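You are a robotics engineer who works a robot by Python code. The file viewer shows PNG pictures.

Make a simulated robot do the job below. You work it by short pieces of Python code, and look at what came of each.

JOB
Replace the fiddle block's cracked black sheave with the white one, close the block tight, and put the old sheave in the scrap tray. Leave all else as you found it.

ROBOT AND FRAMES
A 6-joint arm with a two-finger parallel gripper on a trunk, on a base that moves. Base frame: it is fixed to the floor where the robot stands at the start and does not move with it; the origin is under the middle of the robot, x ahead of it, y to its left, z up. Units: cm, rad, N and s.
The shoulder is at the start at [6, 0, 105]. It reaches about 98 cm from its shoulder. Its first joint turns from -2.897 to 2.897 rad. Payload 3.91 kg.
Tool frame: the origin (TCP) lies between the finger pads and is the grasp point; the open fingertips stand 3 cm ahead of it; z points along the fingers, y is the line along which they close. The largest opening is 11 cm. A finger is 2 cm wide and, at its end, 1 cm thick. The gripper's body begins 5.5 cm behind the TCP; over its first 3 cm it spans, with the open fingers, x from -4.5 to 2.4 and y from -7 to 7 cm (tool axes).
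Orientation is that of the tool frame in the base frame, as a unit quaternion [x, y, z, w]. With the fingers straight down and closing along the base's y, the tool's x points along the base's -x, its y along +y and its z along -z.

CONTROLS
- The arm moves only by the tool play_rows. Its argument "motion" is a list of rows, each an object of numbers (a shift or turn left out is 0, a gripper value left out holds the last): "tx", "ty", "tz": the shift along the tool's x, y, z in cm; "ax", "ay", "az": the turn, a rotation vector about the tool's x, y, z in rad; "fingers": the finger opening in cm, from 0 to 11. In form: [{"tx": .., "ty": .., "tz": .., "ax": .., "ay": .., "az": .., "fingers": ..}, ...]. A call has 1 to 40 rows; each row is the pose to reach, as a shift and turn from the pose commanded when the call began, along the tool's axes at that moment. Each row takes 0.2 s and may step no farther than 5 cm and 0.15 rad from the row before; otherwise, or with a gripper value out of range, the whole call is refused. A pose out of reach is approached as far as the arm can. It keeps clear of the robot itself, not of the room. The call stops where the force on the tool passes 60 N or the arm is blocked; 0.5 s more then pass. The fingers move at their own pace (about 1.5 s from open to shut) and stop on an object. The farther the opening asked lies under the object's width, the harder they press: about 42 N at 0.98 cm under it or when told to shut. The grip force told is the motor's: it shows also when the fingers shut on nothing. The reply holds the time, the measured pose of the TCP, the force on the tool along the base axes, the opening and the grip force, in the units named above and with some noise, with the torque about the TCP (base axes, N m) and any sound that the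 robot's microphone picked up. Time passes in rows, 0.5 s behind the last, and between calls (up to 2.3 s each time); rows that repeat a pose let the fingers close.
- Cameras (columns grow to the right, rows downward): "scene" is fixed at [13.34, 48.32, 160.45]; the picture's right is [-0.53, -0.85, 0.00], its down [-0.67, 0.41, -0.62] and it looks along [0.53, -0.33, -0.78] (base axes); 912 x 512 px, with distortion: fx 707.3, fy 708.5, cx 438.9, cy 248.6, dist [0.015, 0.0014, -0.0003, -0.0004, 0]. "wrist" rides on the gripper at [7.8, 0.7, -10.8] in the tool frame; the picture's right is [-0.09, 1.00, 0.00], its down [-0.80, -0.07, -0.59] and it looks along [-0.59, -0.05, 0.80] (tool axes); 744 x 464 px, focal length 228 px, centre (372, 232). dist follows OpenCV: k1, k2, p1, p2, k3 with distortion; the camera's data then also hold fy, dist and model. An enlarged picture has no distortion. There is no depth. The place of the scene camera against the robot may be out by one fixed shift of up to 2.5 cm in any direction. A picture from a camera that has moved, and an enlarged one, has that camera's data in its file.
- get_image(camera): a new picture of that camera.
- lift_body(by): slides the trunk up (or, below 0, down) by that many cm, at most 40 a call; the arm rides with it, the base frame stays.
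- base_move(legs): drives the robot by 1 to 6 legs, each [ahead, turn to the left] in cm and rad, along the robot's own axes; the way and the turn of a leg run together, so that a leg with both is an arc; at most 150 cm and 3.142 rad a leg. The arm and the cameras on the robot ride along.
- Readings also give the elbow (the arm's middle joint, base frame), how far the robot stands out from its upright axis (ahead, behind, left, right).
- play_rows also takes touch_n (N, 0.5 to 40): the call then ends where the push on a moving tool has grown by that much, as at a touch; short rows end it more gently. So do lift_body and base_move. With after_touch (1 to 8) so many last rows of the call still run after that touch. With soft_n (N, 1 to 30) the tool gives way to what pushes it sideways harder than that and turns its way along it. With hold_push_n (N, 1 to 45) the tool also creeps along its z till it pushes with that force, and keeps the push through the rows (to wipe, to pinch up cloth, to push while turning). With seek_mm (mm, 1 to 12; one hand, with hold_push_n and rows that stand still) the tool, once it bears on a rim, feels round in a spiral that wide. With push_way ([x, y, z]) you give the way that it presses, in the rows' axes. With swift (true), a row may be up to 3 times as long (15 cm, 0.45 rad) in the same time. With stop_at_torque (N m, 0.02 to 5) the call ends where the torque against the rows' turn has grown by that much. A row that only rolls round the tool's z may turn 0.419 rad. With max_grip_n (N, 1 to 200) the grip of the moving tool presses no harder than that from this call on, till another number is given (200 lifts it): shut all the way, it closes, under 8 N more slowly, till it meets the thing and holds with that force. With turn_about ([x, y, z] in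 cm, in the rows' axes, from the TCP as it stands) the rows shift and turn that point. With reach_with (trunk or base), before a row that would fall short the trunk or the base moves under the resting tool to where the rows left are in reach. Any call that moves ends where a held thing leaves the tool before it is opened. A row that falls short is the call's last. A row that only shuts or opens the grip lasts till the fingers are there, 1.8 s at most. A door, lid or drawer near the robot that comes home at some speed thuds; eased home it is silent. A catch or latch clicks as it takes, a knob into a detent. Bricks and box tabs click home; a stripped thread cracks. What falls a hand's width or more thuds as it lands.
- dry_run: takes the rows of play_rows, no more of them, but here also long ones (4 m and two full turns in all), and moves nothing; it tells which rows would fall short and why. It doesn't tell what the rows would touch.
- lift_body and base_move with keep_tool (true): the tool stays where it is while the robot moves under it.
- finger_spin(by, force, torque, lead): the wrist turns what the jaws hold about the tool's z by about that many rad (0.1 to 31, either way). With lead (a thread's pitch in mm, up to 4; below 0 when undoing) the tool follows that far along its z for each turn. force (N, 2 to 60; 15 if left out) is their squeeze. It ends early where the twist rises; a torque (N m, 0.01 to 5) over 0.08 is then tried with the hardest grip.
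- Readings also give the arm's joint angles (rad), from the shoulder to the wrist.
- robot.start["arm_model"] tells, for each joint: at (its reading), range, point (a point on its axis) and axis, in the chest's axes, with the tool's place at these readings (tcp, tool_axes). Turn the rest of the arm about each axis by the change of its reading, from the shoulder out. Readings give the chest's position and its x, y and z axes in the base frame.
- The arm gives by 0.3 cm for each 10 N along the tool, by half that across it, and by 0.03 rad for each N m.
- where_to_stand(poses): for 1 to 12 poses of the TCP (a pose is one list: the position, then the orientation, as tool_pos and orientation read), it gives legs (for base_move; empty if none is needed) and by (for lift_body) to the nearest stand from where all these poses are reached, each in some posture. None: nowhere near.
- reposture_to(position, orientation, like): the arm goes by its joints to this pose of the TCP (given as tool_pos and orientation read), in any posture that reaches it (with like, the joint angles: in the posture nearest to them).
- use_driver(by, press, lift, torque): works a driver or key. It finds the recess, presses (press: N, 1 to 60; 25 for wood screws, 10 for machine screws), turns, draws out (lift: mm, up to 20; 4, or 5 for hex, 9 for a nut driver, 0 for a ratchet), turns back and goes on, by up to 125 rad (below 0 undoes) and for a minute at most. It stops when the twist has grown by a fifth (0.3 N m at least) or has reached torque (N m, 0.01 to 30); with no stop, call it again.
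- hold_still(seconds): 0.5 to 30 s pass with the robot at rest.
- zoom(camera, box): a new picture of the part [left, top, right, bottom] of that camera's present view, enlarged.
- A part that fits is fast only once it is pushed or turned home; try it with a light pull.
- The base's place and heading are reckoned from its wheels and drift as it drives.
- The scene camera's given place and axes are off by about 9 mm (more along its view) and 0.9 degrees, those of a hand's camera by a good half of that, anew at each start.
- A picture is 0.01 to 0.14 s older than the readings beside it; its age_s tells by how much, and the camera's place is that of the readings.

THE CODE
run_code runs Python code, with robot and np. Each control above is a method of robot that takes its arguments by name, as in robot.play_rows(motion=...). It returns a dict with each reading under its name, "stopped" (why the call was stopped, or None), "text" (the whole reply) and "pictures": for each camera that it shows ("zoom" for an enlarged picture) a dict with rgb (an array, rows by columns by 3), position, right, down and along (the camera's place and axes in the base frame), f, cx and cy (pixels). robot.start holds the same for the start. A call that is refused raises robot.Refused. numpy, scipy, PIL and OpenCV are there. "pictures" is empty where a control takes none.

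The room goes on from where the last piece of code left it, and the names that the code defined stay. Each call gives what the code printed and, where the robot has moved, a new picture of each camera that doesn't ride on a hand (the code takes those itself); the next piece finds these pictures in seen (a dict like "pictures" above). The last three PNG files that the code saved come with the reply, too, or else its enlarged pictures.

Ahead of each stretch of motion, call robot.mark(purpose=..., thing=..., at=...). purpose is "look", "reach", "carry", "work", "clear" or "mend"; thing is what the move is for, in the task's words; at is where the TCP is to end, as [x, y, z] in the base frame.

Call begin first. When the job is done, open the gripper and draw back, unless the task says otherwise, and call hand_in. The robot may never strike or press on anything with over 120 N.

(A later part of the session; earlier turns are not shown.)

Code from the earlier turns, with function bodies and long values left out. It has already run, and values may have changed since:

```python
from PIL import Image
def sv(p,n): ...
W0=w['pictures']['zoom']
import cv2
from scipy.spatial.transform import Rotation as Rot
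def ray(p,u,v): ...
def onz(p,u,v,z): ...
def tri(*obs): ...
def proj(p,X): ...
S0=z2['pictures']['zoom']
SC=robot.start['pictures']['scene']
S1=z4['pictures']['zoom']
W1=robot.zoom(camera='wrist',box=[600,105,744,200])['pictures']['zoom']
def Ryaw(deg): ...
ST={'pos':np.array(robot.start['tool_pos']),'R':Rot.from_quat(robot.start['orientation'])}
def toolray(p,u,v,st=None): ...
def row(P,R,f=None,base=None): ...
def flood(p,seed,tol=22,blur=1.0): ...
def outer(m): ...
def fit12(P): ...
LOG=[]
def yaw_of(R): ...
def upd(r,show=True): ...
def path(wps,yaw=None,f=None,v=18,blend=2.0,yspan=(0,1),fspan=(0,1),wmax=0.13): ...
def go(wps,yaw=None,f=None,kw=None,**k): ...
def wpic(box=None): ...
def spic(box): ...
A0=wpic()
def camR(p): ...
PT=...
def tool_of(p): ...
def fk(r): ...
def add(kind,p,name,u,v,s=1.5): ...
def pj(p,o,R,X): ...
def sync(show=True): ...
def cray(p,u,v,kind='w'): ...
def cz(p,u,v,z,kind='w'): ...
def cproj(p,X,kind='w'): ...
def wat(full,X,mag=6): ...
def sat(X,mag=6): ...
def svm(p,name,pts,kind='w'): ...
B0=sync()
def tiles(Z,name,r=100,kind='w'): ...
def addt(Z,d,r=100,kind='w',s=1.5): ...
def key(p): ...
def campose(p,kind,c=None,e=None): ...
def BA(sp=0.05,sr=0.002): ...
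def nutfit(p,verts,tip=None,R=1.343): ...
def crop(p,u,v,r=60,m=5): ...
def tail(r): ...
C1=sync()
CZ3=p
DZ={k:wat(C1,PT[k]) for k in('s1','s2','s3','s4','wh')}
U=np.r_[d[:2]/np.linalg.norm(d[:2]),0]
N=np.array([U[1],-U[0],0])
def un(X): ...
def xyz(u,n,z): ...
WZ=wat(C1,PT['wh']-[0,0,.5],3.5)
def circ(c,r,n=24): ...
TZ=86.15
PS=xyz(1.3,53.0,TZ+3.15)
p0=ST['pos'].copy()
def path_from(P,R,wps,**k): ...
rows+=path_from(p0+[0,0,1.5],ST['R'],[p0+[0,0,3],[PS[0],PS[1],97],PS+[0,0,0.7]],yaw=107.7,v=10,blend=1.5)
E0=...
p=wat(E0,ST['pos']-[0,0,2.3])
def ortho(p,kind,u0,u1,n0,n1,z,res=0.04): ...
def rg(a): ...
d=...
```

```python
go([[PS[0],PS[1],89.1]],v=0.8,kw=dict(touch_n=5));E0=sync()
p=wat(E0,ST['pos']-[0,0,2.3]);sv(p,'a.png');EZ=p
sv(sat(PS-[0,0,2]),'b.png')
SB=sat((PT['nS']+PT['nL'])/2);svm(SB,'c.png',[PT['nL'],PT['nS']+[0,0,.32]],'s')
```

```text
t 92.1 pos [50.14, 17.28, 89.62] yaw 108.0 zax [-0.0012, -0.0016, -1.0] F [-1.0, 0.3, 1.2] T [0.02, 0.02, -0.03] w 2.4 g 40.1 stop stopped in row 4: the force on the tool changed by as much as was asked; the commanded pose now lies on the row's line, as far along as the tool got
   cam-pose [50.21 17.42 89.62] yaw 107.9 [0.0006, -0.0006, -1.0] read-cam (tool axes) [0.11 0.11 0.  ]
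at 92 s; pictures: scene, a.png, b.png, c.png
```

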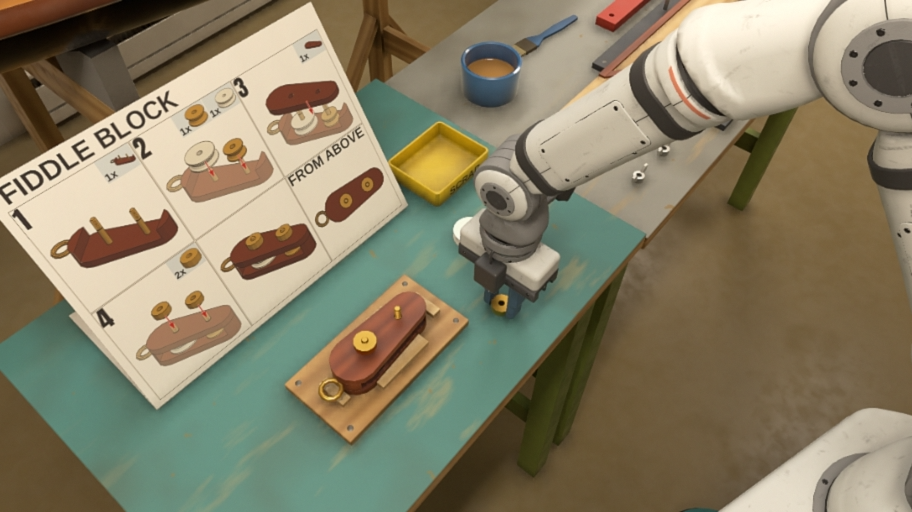

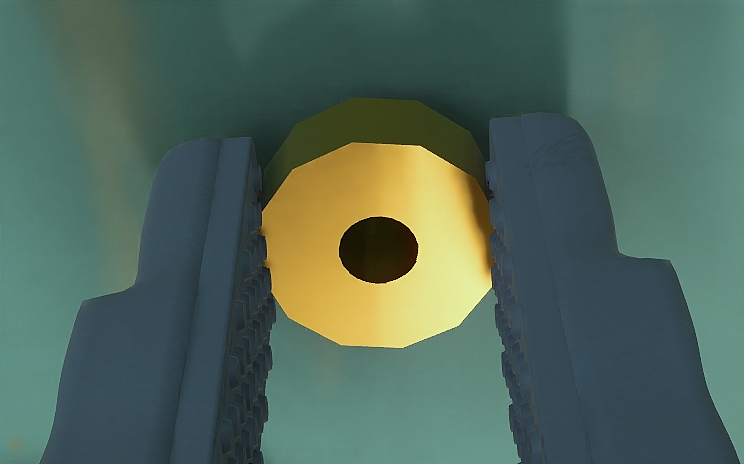

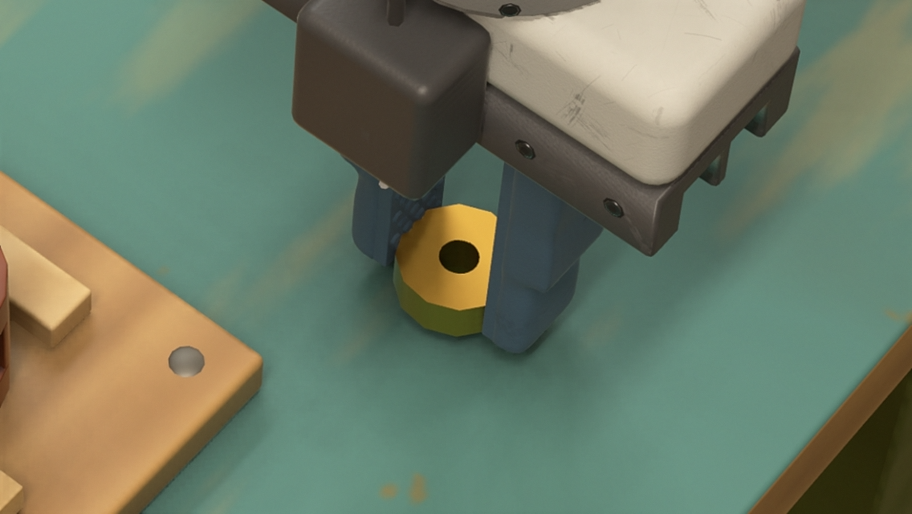

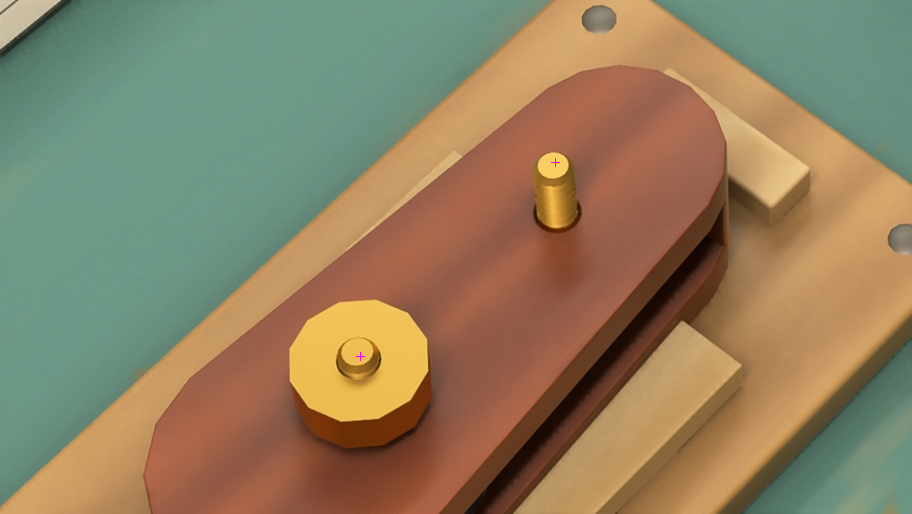

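```python
EZs={k:wat(E0,PT[k]) for k in('s1','s2','wh')}
tiles(EZs,'a.png');sv(E0,'b.png')
for r in LOG[-3:]:
    t,R=fk(r);print(r['tool_pos'],t,R.apply([0,0,1]))
```

```text
[50.16, 17.29, 90.17] [50.218 17.346 89.941] [-0.001  0.001 -1.   ]
[50.15, 17.27, 89.62] [50.19  17.24  89.535] [-0.001  0.001 -1.   ]
[50.14, 17.28, 89.62] [50.197 17.272 89.56 ] [ 0.    -0.002 -1.   ]
at 92 s; pictures: a.png, b.png
```

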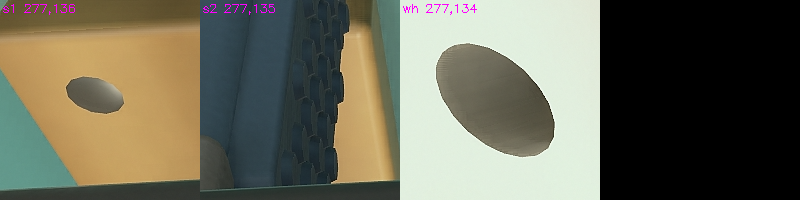

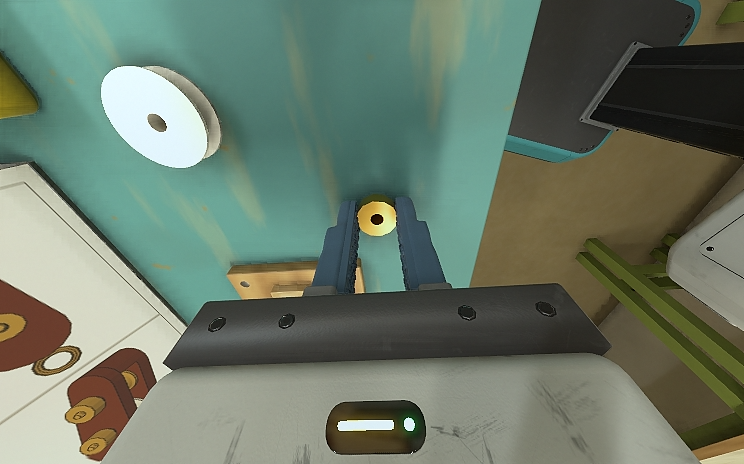

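```python
addt(EZs,dict(s1=(95,95),wh=(95.5,100)))
SN=sat(PS-[0,0,2]);PT['tS']=PS-[0,0,2]
add('w',EZ,'tS',378.5,249.5);add('s',SN,'tS',459,256.5)
s=BA(0.07,0.002)
nutfit(EZ,[(352,142),(418,146),(470,177),(403,348),(339,345),(286,315)])
for z in np.arange(85.8,86.8,0.1):
    c=rg(ortho(W0,'w',-9,-1,48,55,z));d=rg(ortho(C1,'w',-9,-1,48,55,z));e=rg(ortho(E0,'w',-9,-1,48,55,z))
    print(round(z,1),round((c*d).mean(),3),round((c*e).mean(),3),round((d*e).mean(),3))
svm(SN,'a.png',circ(PT['tS'],1.33)+circ(PT['tS']-[0,0,1],1.33)+[ST['pos']+ST['R'].apply([a,b,3]) for a in(-.95,.95) for b in(-1.3,1.3)],'s')
WZ=wat(E0,PT['wh']-[0,0,.5],3.5);svm(WZ,'b.png',circ(PT['wh'],2.3)+circ(PT['wh']-[0,0,1.5],2.3))
```

```text
w [ 0.209 -0.245  0.596 -0.001 -0.004 -0.003] [0.053 0.03  0.153 0.002 0.002 0.002] 
s [-1.257  1.649  1.791 -0.009 -0.003  0.002] 
fg [0.956 0.109 2.964] cost 8.018697816645867
nL [51.723 35.626 92.343] [0.047 0.061 0.166]
nS [53.382 30.405 92.341] [0.044 0.047 0.166]
s1 [59.219 26.301 87.331] [0.044 0.046 0.163]
s2 [51.048 23.686 87.33 ] [0.039 0.041 0.163]
s3 [45.397 41.352 87.331] [0.057 0.072 0.164]
s4 [53.562 43.967 87.332] [0.058 0.077 0.164]
tS [50.123 17.466 87.509] [0.047 0.05  0.166]
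wh [62.124 14.308 87.622] [0.053 0.054 0.162]
e [ 0.028  0.009  0.013 -0.    -0.001  0.   ]
e [ 0.02   0.02   0.007  0.001 -0.    -0.001]
e [-0.023 -0.03  -0.129  0.     0.     0.   ]
e [ 0.037  0.024  0.062  0.    -0.    -0.   ]
e [-0.06  -0.026  0.042  0.    -0.     0.001]
nut top [50.142 17.476 87.51 ] flat 10.219876721859823
in tool [-0.078  0.051  2.114]
85.8 0.606 0.266 0.198
85.9 0.841 0.272 0.233
86.0 0.978 0.265 0.253
86.1 0.951 0.246 0.261
86.2 0.779 0.217 0.26
86.3 0.548 0.181 0.249
86.4 0.343 0.145 0.228
86.5 0.199 0.11 0.194
86.6 0.104 0.078 0.153
86.7 0.017 0.052 0.113
at 92 s; pictures: a.png, b.png
```

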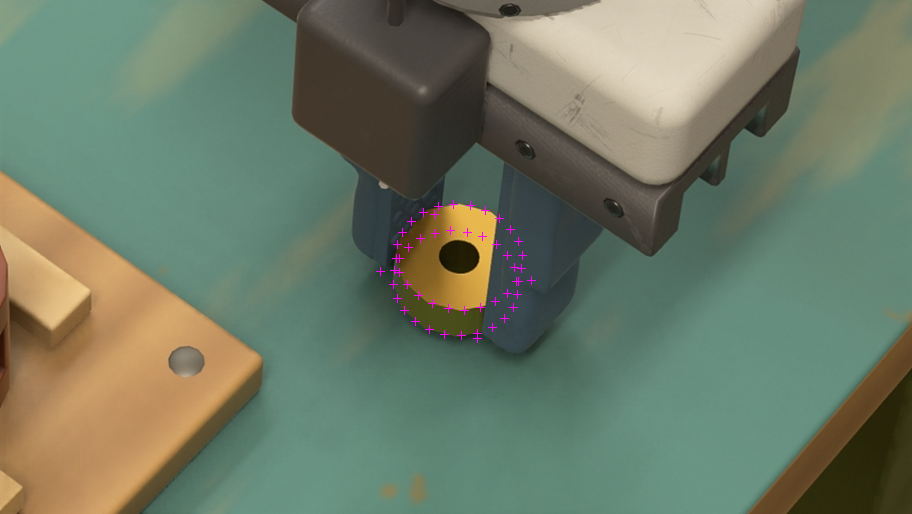

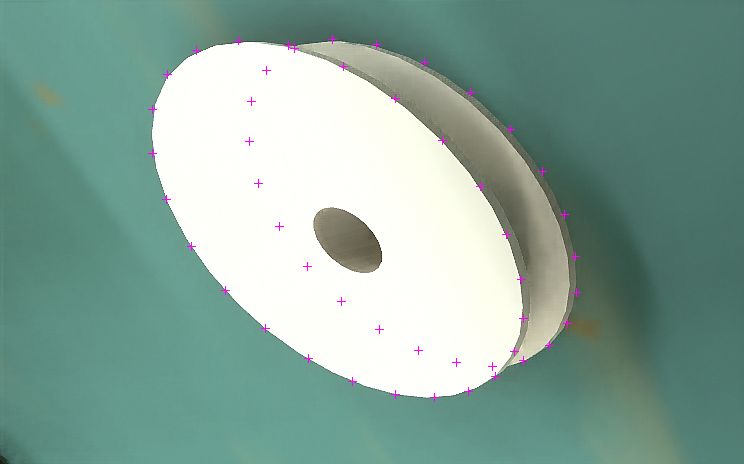

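```python
nL=cz(SB,359,360,PT['nL'][2],'s');print(nL, 'cheek z',[(z,un(cz(SB,557,213,z,'s'))) for z in (90.9,91.3)],un(cz(SB,553,165,PT['nS'][2]+.32,'s')))
PUT_S=dict(ST)
robot.mark(purpose='clear',thing="the block's first nut",at=(ST['pos']+[0,0,3]).round(2).tolist())
upd(robot.play_rows(motion=[dict(fingers=3.7)]));F0=sync();FZ=wat(F0,PT['tS']);svm(FZ,'c.png',[PT['tS']])
robot.mark(purpose='reach',thing="fiddle block's nut at the wide end",at=[round(nL[0],2),round(nL[1],2),94.3])
p0=ST['pos'].copy()
go([[p0[0],p0[1],99],[nL[0],nL[1],99],[nL[0],nL[1],96.5]],yaw=-27.5,v=10,yspan=(0.17,1),wmax=0.145)
G0=sync();GZ=wat(G0,nL);svm(GZ,'a.png',[nL]);sv(sat(PT['tS']),'b.png')
```

```text
[51.648 35.688 92.343] cheek z [(90.9, array([12.804, 60.101, 90.9  ])), (91.3, array([12.979, 59.914, 91.3  ]))] [12.81  60.083 92.661]
t 92.9 pos [50.16, 17.29, 89.59] yaw 108.0 zax [-0.0012, -0.0016, -1.0] F [-1.1, -0.1, -0.4] T [0.01, 0.0, -0.03] w 3.68 g 0.1 stop None
   cam-pose [50.24 17.42 89.6 ] yaw 107.9 [-0.0, -0.0008, -1.0] read-cam (tool axes) [0.1  0.11 0.01]
t 99.5 pos [51.71, 35.52, 96.49] yaw -27.5 zax [0.0, -0.0082, -1.0] F [-0.8, -0.2, -0.2] T [-0.01, -0.01, -0.03] w 3.68 g 0.1 stop None
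   cam-pose [51.67 35.6  96.49] yaw -27.6 [-0.0, -0.0086, -1.0] read-cam (tool axes) [-0.07 -0.05 -0.  ]
at 99 s; pictures: scene, c.png, a.png, b.png
```

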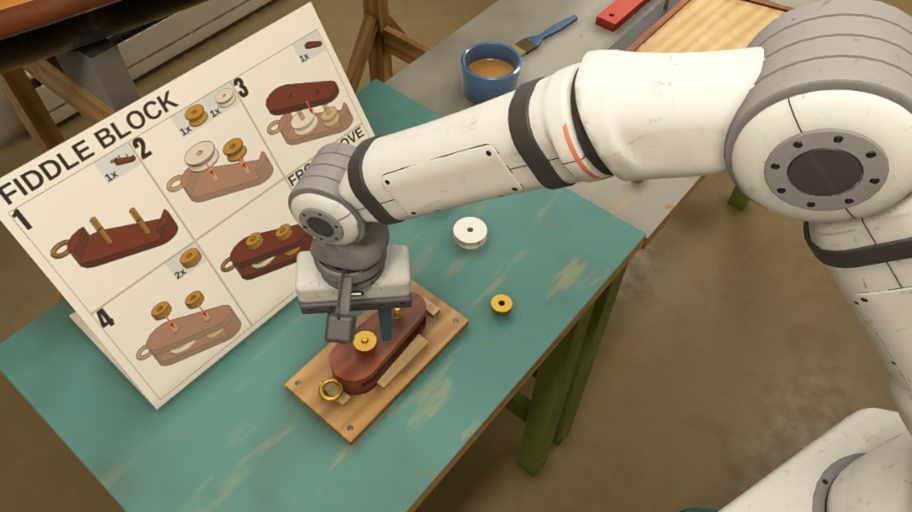

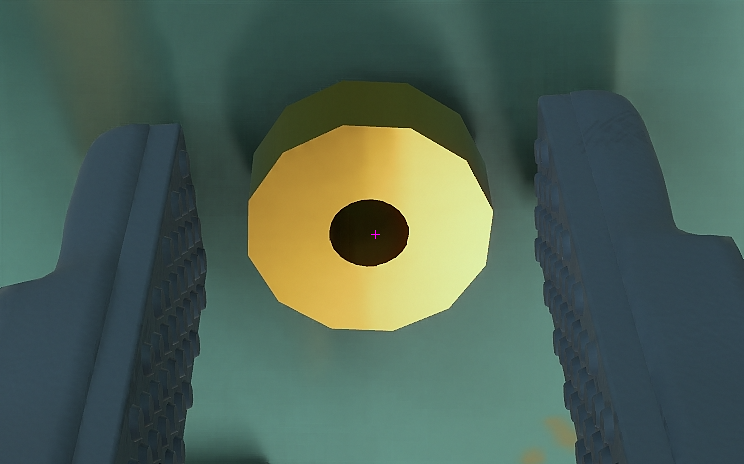

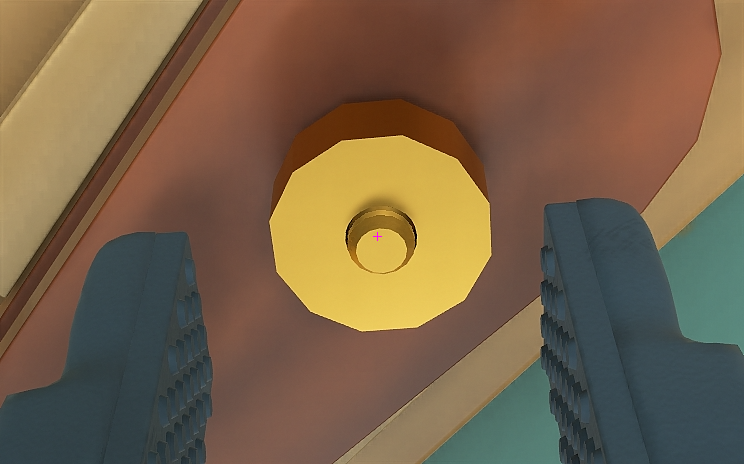

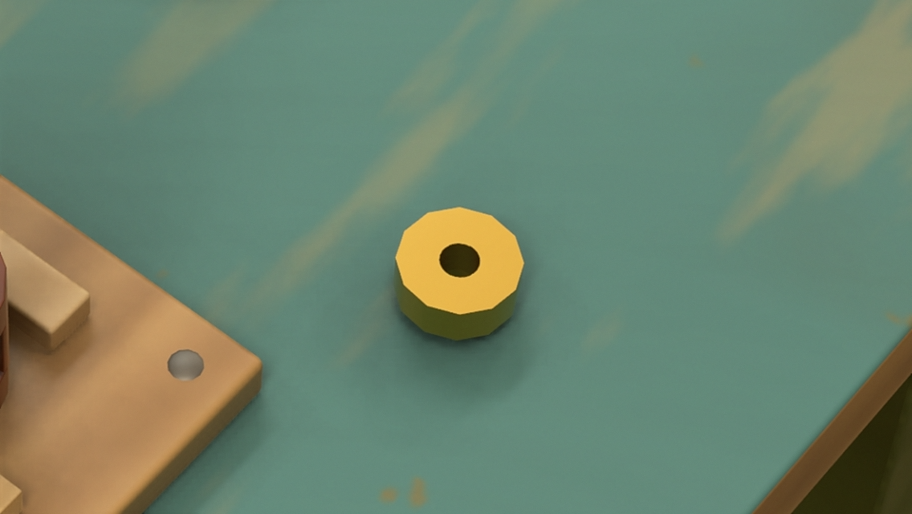

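```python
c=cz(GZ,381,237,nL[2]);print(c)
def Rhalf(yaw,k=0.5):
    R1=Ryaw(yaw);Rc=Rot.from_euler('z',yaw-yaw_of(ST['R']),degrees=True)*ST['R'];return Rot.from_rotvec((R1*Rc.inv()).as_rotvec()*k)*Rc
def line(P,R,n,f=None):
    rows=[]
    for k in range(1,n+1):
        e=(1-np.cos(np.pi*k/n))/2;rows.append(row(ST['pos']+(np.array(P)-ST['pos'])*e,Rot.from_rotvec((R*ST['R'].inv()).as_rotvec()*e)*ST['R'],f))
    return rows
upd(robot.play_rows(motion=line([c[0],c[1]-0.02,94.35],Rhalf(-27.5),5),touch_n=5))
G1=sync();GZ1=wat(G1,c);ax=ST['pos']+ST['R'].apply([0,0,ST['pos'][2]-c[2]]);svm(GZ1,'a.png',[ax]);print(cproj(GZ1,ax))
```

```text
[51.684 35.722 92.343]
t 100.8 pos [51.53, 35.59, 94.41] yaw -27.5 zax [0.0034, -0.0029, -1.0] F [-0.7, 0.4, -0.8] T [-0.02, 0.03, -0.02] w 3.68 g 0.1 stop None
   cam-pose [51.51 35.64 94.52] yaw -27.6 [0.0036, -0.0021, -1.0] read-cam (tool axes) [-0.04 -0.04  0.11]
[359.473 227.037]
at 101 s; pictures: scene, a.png
```

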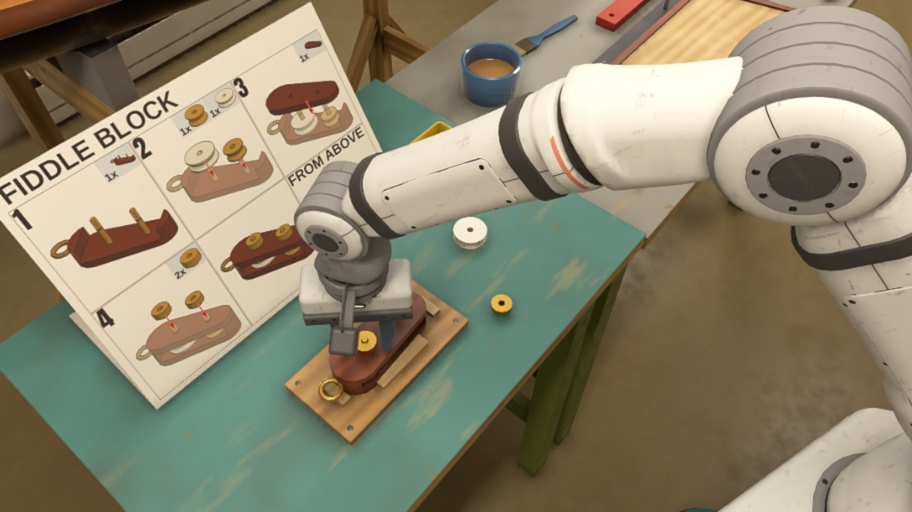

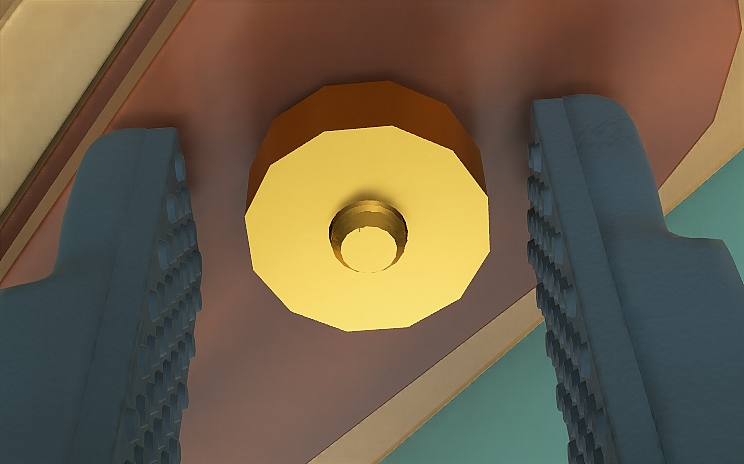

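```python
robot.mark(purpose='work',thing="unscrew the block's nut at the wide end",at=[51.65,35.7,95.4])
upd(robot.play_rows(motion=[dict(tx=-0.05,ty=0.08,tz=0.15,fingers=3.2)]))
r=upd(robot.finger_spin(by=-31,force=20,torque=1.0,lead=-1.25));tail(r)
H0=sync();HZ=wat(H0,ST['pos']-[0,0,2.2]);sv(HZ,'a.png');sv(sat(PT['nL']),'b.png')
```

```text
t 101.6 pos [51.71, 35.79, 94.1] yaw -27.5 zax [0.0034, -0.0029, -1.0] F [0.0, -0.3, 0.7] T [-0.03, -0.02, -0.01] w 3.19 g 0.1 stop None
t 158.4 pos [51.77, 35.51, 95.11] yaw 182.3 zax [-0.0061, 0.0059, -1.0] F [0.0, 0.2, 0.7] T [0.01, -0.01, -0.01] w 2.61 g 20.5 stop it has come off its thread and is still held
fingers rolled: -25.656
strokes: 9
stopped: it has come off its thread and is still held | mean None
   cam-pose [51.78 35.6  95.15] yaw 182.1 [-0.0075, 0.003, -1.0] read-cam (tool axes) [-0.01  0.09  0.04]
at 158 s; pictures: scene, a.png, b.png
```

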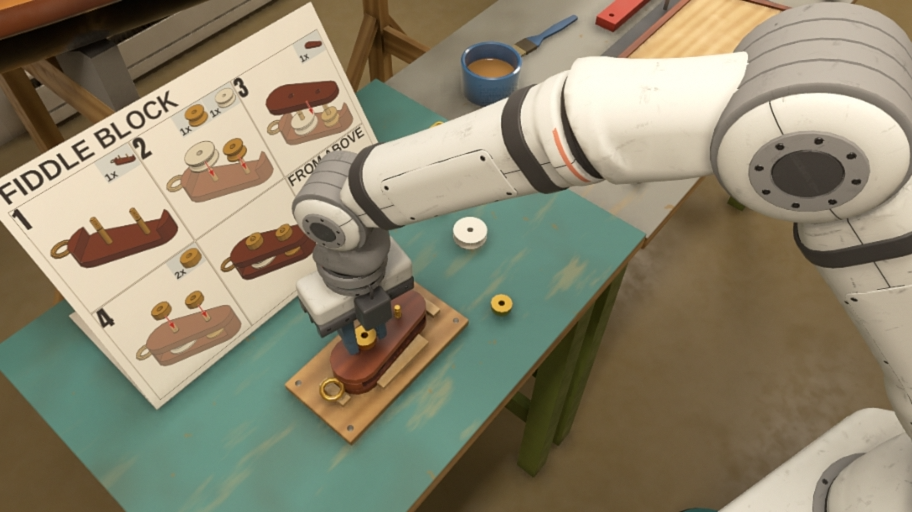

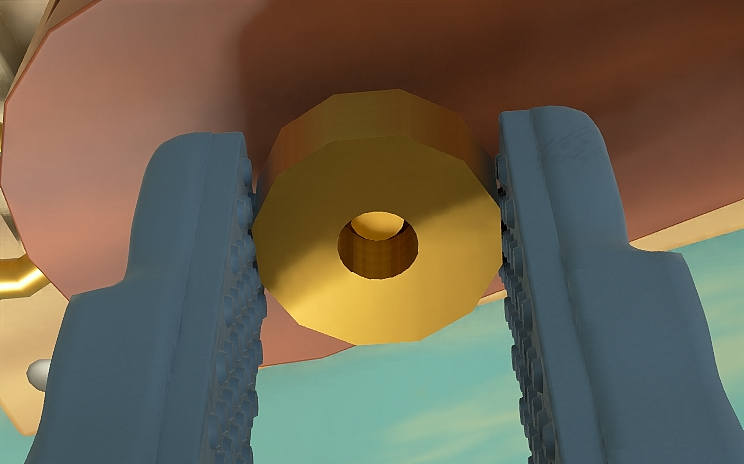

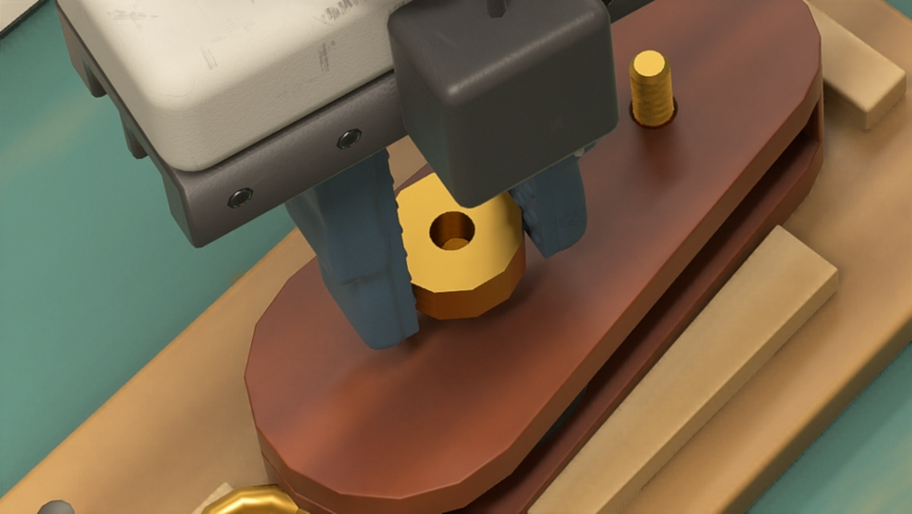

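```python
nutfit(HZ,[(332,141),(402,136),(462,160),(419,340),(355,345),(298,324)])
PL=xyz(1.3,58.9,89.45)
robot.mark(purpose='carry',thing="the block's second nut, to the table",at=PL.round(2).tolist())
p0=ST['pos'].copy()
rows=[row(p0+[0,0,h],ST['R']) for h in (0.3,0.8,1.5)]
rows+=path_from(p0+[0,0,1.5],ST['R'],[p0+[0,0,3.5],[PL[0],PL[1],98],PL+[0,0,0.6]],yaw=107.7,v=10,blend=1.3)
upd(robot.play_rows(motion=rows));E1=sync()
if ST['w']>2.2:
    upd(robot.play_rows(motion=line(PL-[0,0,.4],Rhalf(107.7),4),touch_n=3));E1=sync()
p=wat(E1,ST['pos']-[0,0,2.1]);sv(p,'a.png')
sv(sat(PL-[0,0,2]),'b.png')
SB=sat(xyz(16,60,90.5),4.5);sv(SB,'c.png')
```

```text
nut top [51.855 35.606 93.296] flat 2.598598867459385
in tool [0.089 0.001 1.854]
t 162.6 pos [55.8, 19.07, 90.03] yaw 107.8 zax [0.0068, 0.0025, -1.0] F [-0.4, 0.0, -1.4] T [0.0, 0.0, 0.01] w 2.56 g 40.4 stop None
   cam-pose [55.73 19.02 89.98] yaw 107.8 [0.0031, 0.0029, -1.0] read-cam (tool axes) [-0.03 -0.08 -0.05]
t 164.1 pos [55.76, 19.27, 89.43] yaw 108.0 zax [0.0068, 0.0025, -1.0] F [0.6, -0.1, 1.6] T [-0.02, -0.01, 0.04] w 2.56 g 40.9 stop stopped in row 4: the force on the tool changed by as much as was asked; the commanded pose now lies on the row's line, as far along as the tool got
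   cam-pose [55.69 19.42 89.36] yaw 107.9 [0.0029, 0.0032, -1.0] read-cam (tool axes) [ 0.16 -0.02 -0.07]
at 164 s; pictures: scene, a.png, b.png, c.png
```

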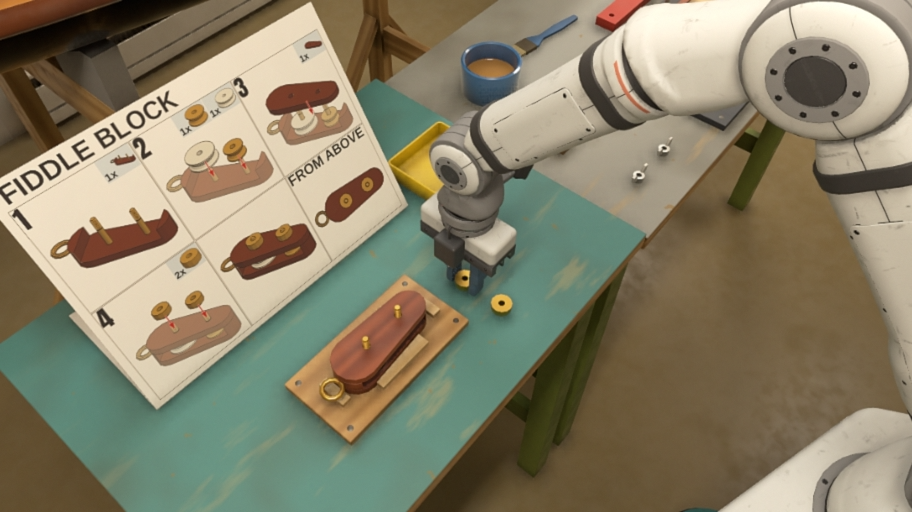

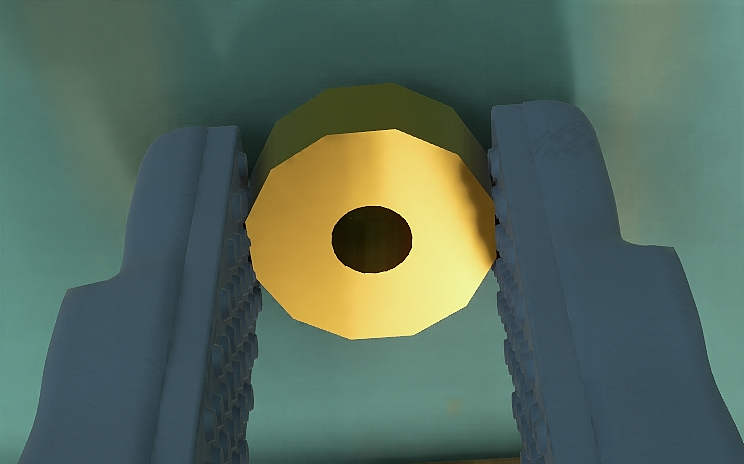

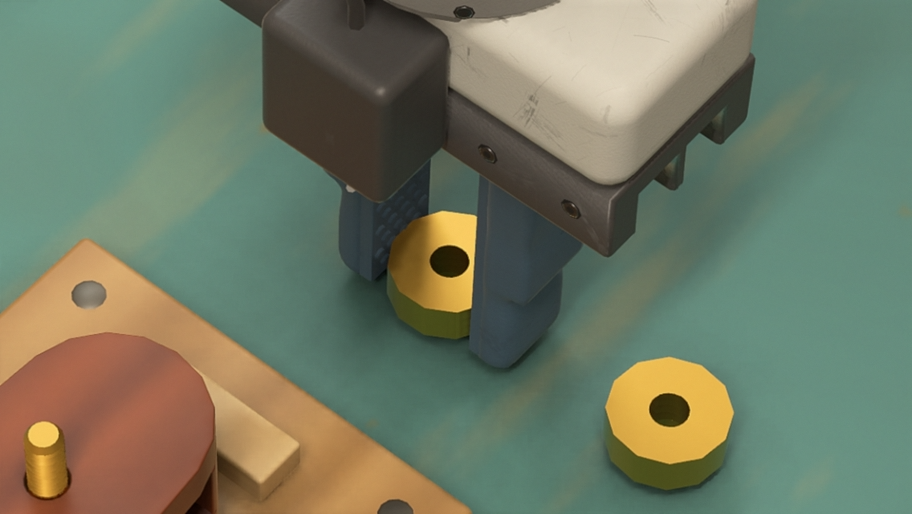

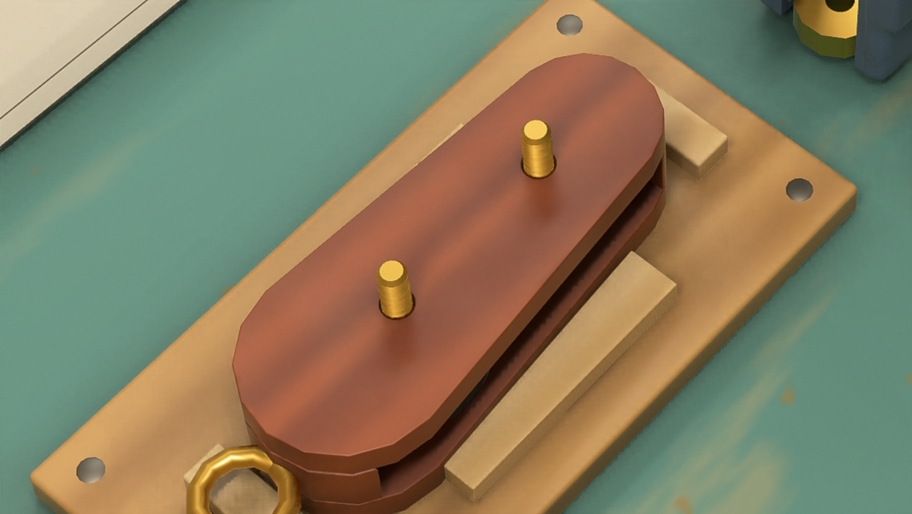

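```python
ZC=90.92;ZP=92.66
def grid(p,kind,u0,u1,n0,n1,z,name,res=0.02):
    im=ortho(p,kind,u0,u1,n0,n1,z,res).copy()
    for u in range(int(np.ceil(u0)),int(u1)+1):
        cv2.putText(im,str(u),(int((u-u0)/res)-8,12),0,.4,(255,255,255))
        for n in range(int(np.ceil(n0)),int(n1)+1):cv2.drawMarker(im,(int(round((u-u0)/res)),int(round((n-n0)/res))),(255,255,255),0,4,1)
    for n in range(int(np.ceil(n0)),int(n1)+1):cv2.putText(im,str(n),(0,int((n-n0)/res)+4),0,.4,(255,255,255))
    Image.fromarray(im).save(name)
grid(SB,'s',7,25,55,65,ZC,'a.png')
for uv,z in (((536.5,130),ZP),((392,271),ZP),((538.5,164.5),ZC),((396,304.5),ZC)):print(un(cz(SB,*uv,z,'s')))
# layer heights at the spacer's corner
c=cz(SB,377,455,ZC,'s')
for h in (.7,.8,.9,2.5,2.6,2.7,3.4,3.6):print(h,cproj(SB,c-[0,0,h],'s'))
svm(W1,'b.png',[xyz(8.6,60.08,ZC-h) for h in (0,.9,2.7,3.6)])
```

```text
[12.696 60.143 92.66 ]
[18.181 60.049 92.66 ]
[12.682 60.201 90.92 ]
[18.182 60.111 90.92 ]
0.7 [379.497 468.096]
0.8 [379.851 469.952]
0.9 [380.204 471.804]
2.5 [385.762 500.95 ]
2.6 [386.104 502.742]
2.7 [386.444 504.53 ]
3.4 [388.813 516.949]
3.6 [389.483 520.467]
at 164 s; pictures: a.png, b.png
```

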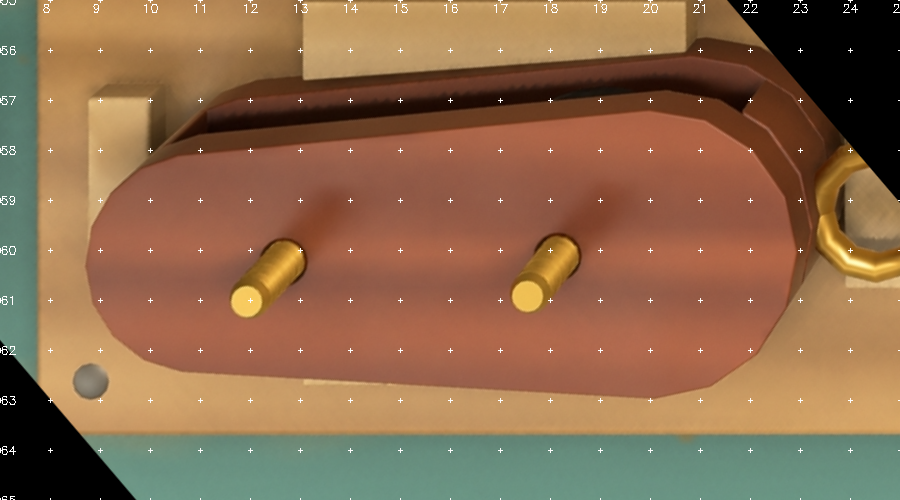

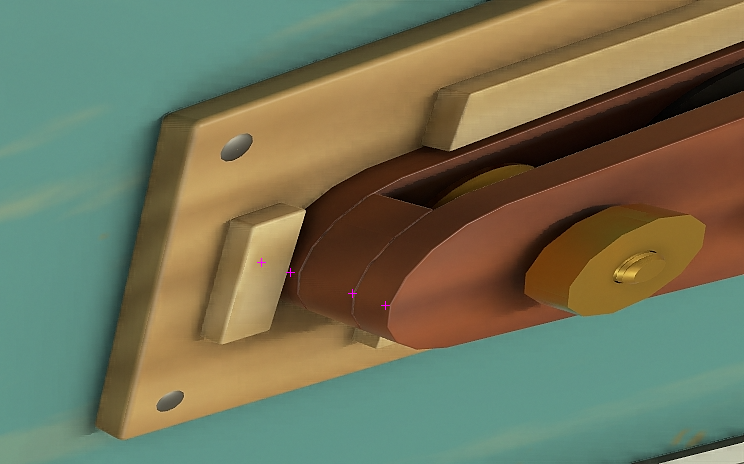

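```python
robot.mark(purpose='clear',thing="the block's second nut",at=(ST['pos']+[0,0,3]).round(2).tolist())
upd(robot.play_rows(motion=[dict(fingers=3.7)]));F1=sync();PUT_L=dict(ST);FZ1=wat(F1,ST['pos']-[0,0,1.9])
GC=xyz(15.5,60.14,92.55)
robot.mark(purpose='reach',thing="the block's top cheek",at=GC.round(2).tolist())
p0=ST['pos'].copy()
go([[p0[0],p0[1],97.5],[GC[0],GC[1],97.5],[GC[0],GC[1],95]],yaw=108.6,f=6.6,fspan=(0.3,1),v=11)
G0=sync();GZ=wat(G0,xyz(15.5,60.1,ZC),2.0);svm(GZ,'a.png',[xyz(12.69,60.17,ZP),xyz(18.18,60.08,ZP)])
grid(GZ,'w',7,25,55,65,ZC,'b.png')
```

```text
t 165.0 pos [55.79, 19.3, 89.4] yaw 108.1 zax [-0.0007, -0.0044, -1.0] F [-0.6, -0.3, 0.4] T [0.01, -0.01, -0.01] w 3.7 g 0.1 stop None
   cam-pose [55.68 19.14 89.35] yaw 108.0 [-0.0024, -0.0054, -1.0] read-cam (tool axes) [-0.11 -0.16 -0.05]
t 167.5 pos [52.76, 33.12, 95.04] yaw 108.6 zax [0.0016, -0.0012, -1.0] F [-1.1, -0.5, -0.8] T [0.06, 0.02, -0.03] w 6.57 g 0.0 stop None
   cam-pose [52.75 33.34 94.91] yaw 108.4 [0.0024, 0.0005, -1.0] read-cam (tool axes) [ 0.21  0.06 -0.13]
at 168 s; pictures: scene, a.png, b.png
```

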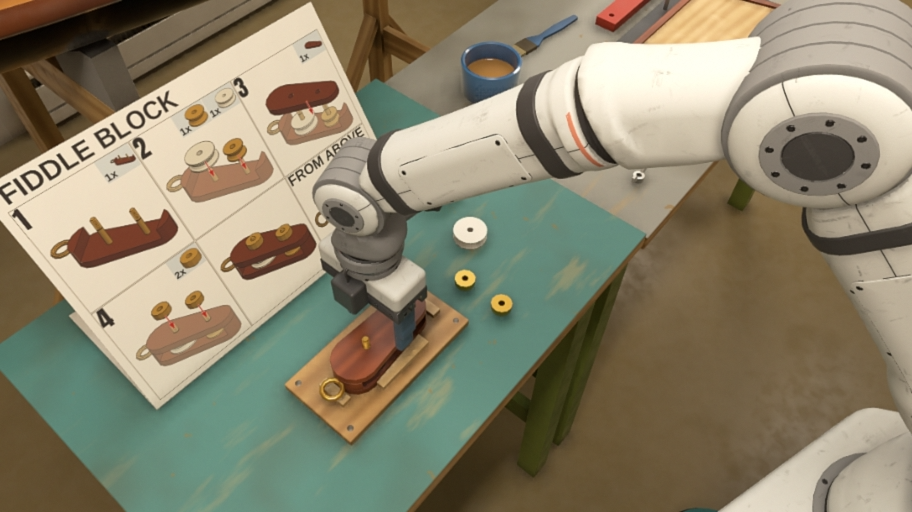

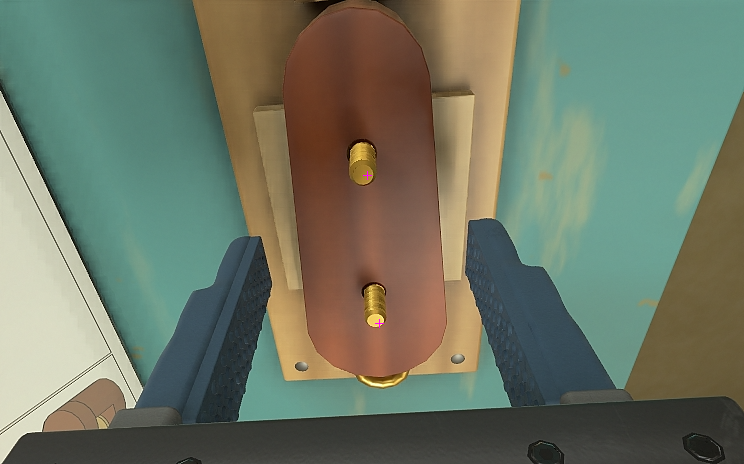

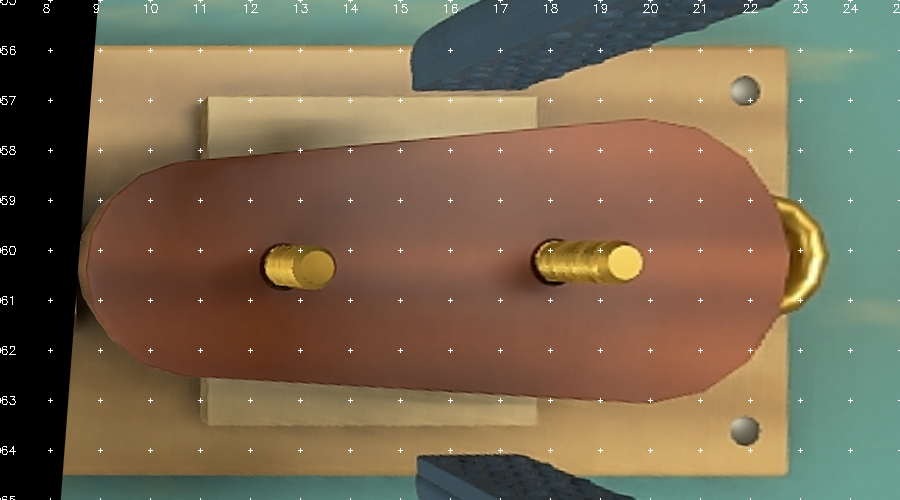

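```python
upd(robot.play_rows(motion=line(xyz(15.55,60.3,92.45),Rhalf(108.5),5),touch_n=5));G1=sync()
GZ1=wat(G1,xyz(15.5,60.1,ZC),2.0);grid(GZ1,'w',7,25,55,65,ZC,'a.png');print(un(ST['pos']))
if LOG[-1]['stopped'] is None:
    upd(robot.play_rows(motion=[dict(fingers=0)],max_grip_n=25));G2=sync();GRIP_C=dict(ST)
    GZ2=wpic([186,80,558,312]);sv(GZ2,'b.png');grid(GZ2,'w',7,25,55,65,ZC,'c.png');print(un(ST['pos']))
    REF_S=wpic([310,140,434,217]);REF_L=wpic([320,222,444,299])
```

```text
t 169.2 pos [52.73, 32.99, 92.55] yaw 108.6 zax [0.0028, 0.0005, -1.0] F [0.5, 0.9, 0.3] T [0.0, 0.01, 0.02] w 6.57 g 0.2 stop None
   cam-pose [52.64 33.09 92.61] yaw 108.4 [0.0032, -0.0001, -1.0] read-cam (tool axes) [ 0.12 -0.06  0.06]
[15.507 60.205 92.614]
t 170.2 pos [52.76, 33.02, 92.57] yaw 108.6 zax [0.0028, 0.0005, -1.0] F [-0.2, 0.6, 0.8] T [0.0, -0.03, -0.01] w 5.13 g 24.7 stop None
   cam-pose [52.67 33.11 92.63] yaw 108.4 [0.0034, -0.0001, -1.0] read-cam (tool axes) [ 0.11 -0.06  0.06]
[15.516 60.242 92.633]
at 170 s; pictures: scene, a.png, b.png, c.png
```

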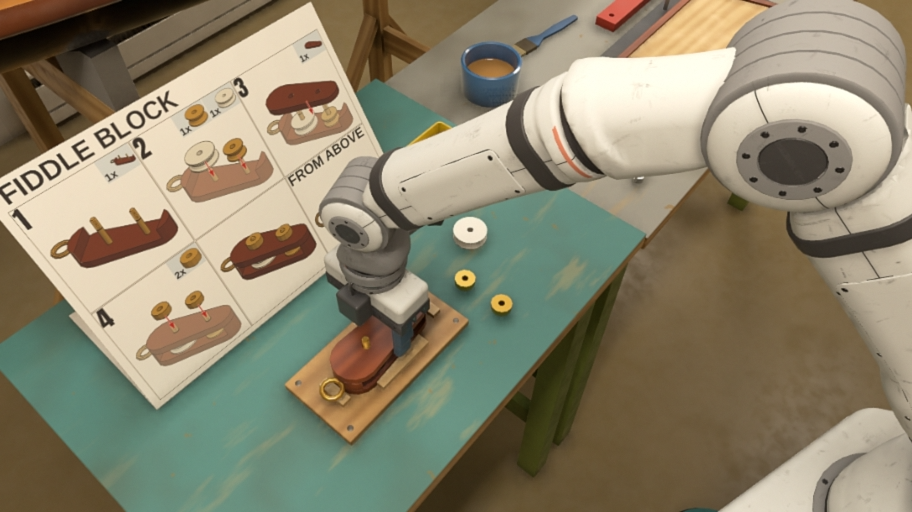

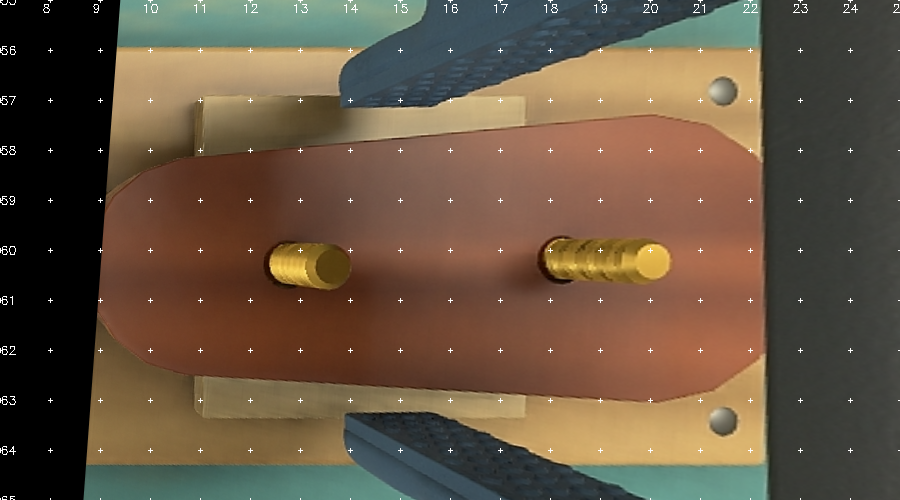

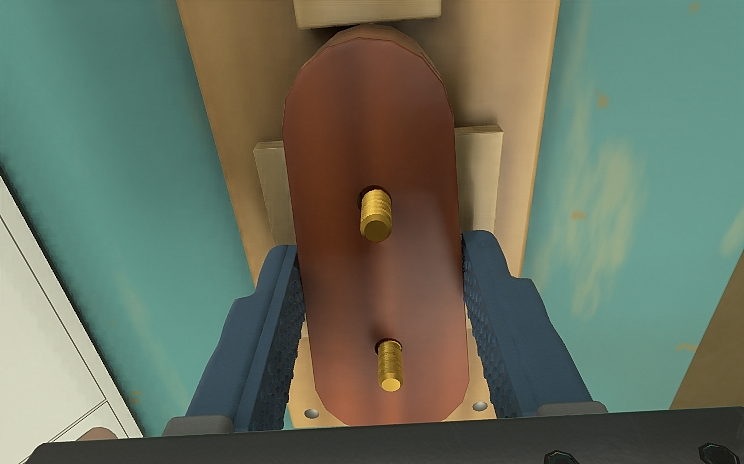

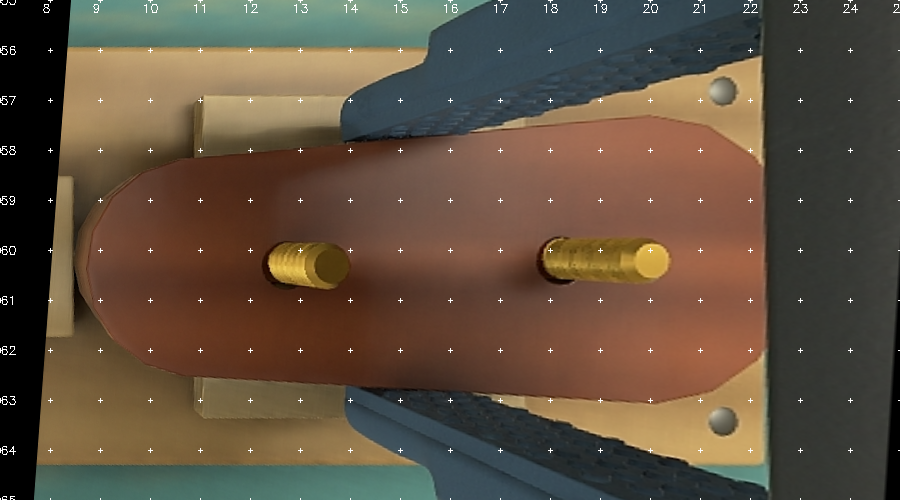

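```python
PC=xyz(-9.5,53.5,89.15)
robot.mark(purpose='carry',thing="the block's top cheek, to the table",at=PC.round(2).tolist())
p0=ST['pos'].copy()
upd(robot.play_rows(motion=line(p0+[0,0,4.0],ST['R'],10),touch_n=8));G3=sync()
GZ3=wpic([186,80,558,312]);sv(GZ3,'a.png');sv(sat(xyz(16,60,91),4),'b.png')
UP_S=wpic([310,140,434,217]);UP_L=wpic([320,222,444,299]);UP_C=dict(ST)
```

```text
t 172.7 pos [52.66, 32.98, 96.61] yaw 108.6 zax [0.0016, -0.0012, -1.0] F [0.8, 0.2, 0.2] T [-0.05, -0.02, 0.02] w 5.13 g 24.7 stop None
   cam-pose [52.62 33.09 96.58] yaw 108.4 [0.0033, 0.0008, -1.0] read-cam (tool axes) [ 0.11 -0.   -0.03]
at 173 s; pictures: scene, a.png, b.png
```

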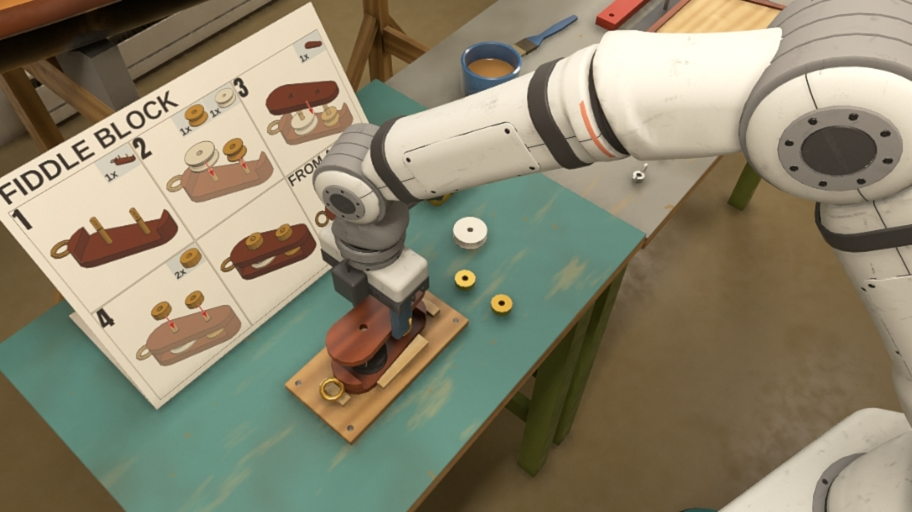

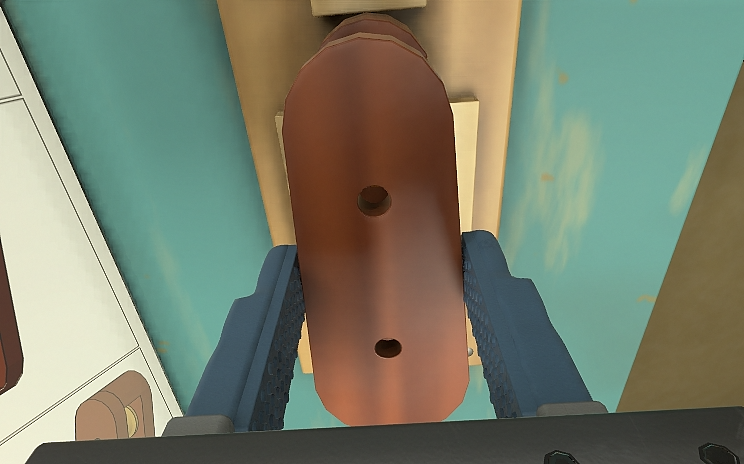

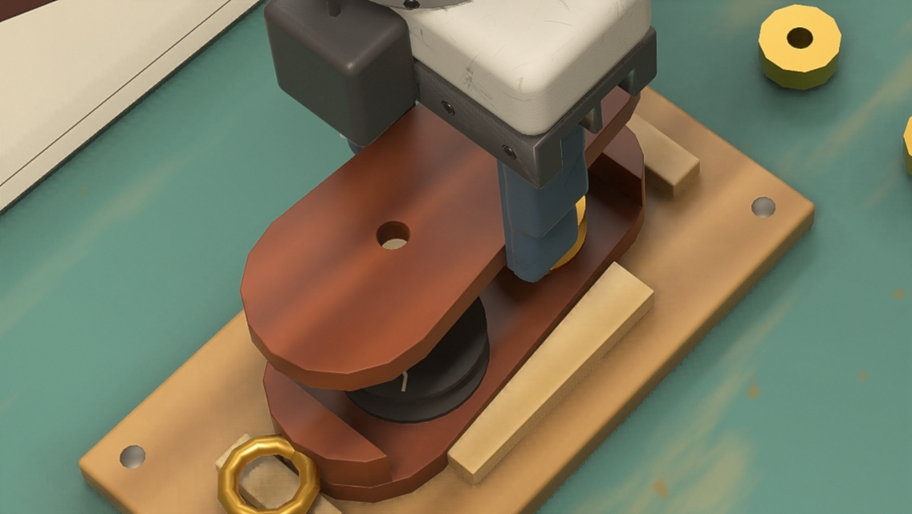

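```python
go([[PC[0],PC[1],96.8],PC+[0,0,0.7]],yaw=108.5,v=12,blend=2.5);E2=sync()
if ST['w']>4.5:
    upd(robot.play_rows(motion=line(ST['pos']-[0,0,1.1],ST['R'],4),touch_n=3));E2=sync()
sv(wpic([186,80,558,312]),'a.png');sv(sat(PC-[0,0,2],4),'b.png')
SB=sat(xyz(16,60,90),4.5);sv(SB,'c.png')
```

```text
t 175.8 pos [54.02, 7.21, 89.75] yaw 108.6 zax [-0.0049, 0.0035, -1.0] F [0.0, 1.0, 0.4] T [-0.01, -0.01, 0.01] w 5.13 g 24.2 stop None
   cam-pose [53.93  7.21 89.82] yaw 108.5 [-0.0047, 0.0057, -1.0] read-cam (tool axes) [ 0.02 -0.08  0.07]
t 177.2 pos [54.0, 7.0, 88.95] yaw 108.6 zax [-0.0021, 0.004, -1.0] F [-0.3, -0.5, 1.0] T [0.02, -0.01, 0.0] w 5.12 g 24.6 stop stopped in row 4: the force on the tool changed by as much as was asked; the commanded pose now lies on the row's line, as far along as the tool got
   cam-pose [53.9   7.16 89.1 ] yaw 108.5 [-0.0031, 0.0052, -1.0] read-cam (tool axes) [ 0.18 -0.04  0.14]
at 177 s; pictures: scene, a.png, b.png, c.png
```

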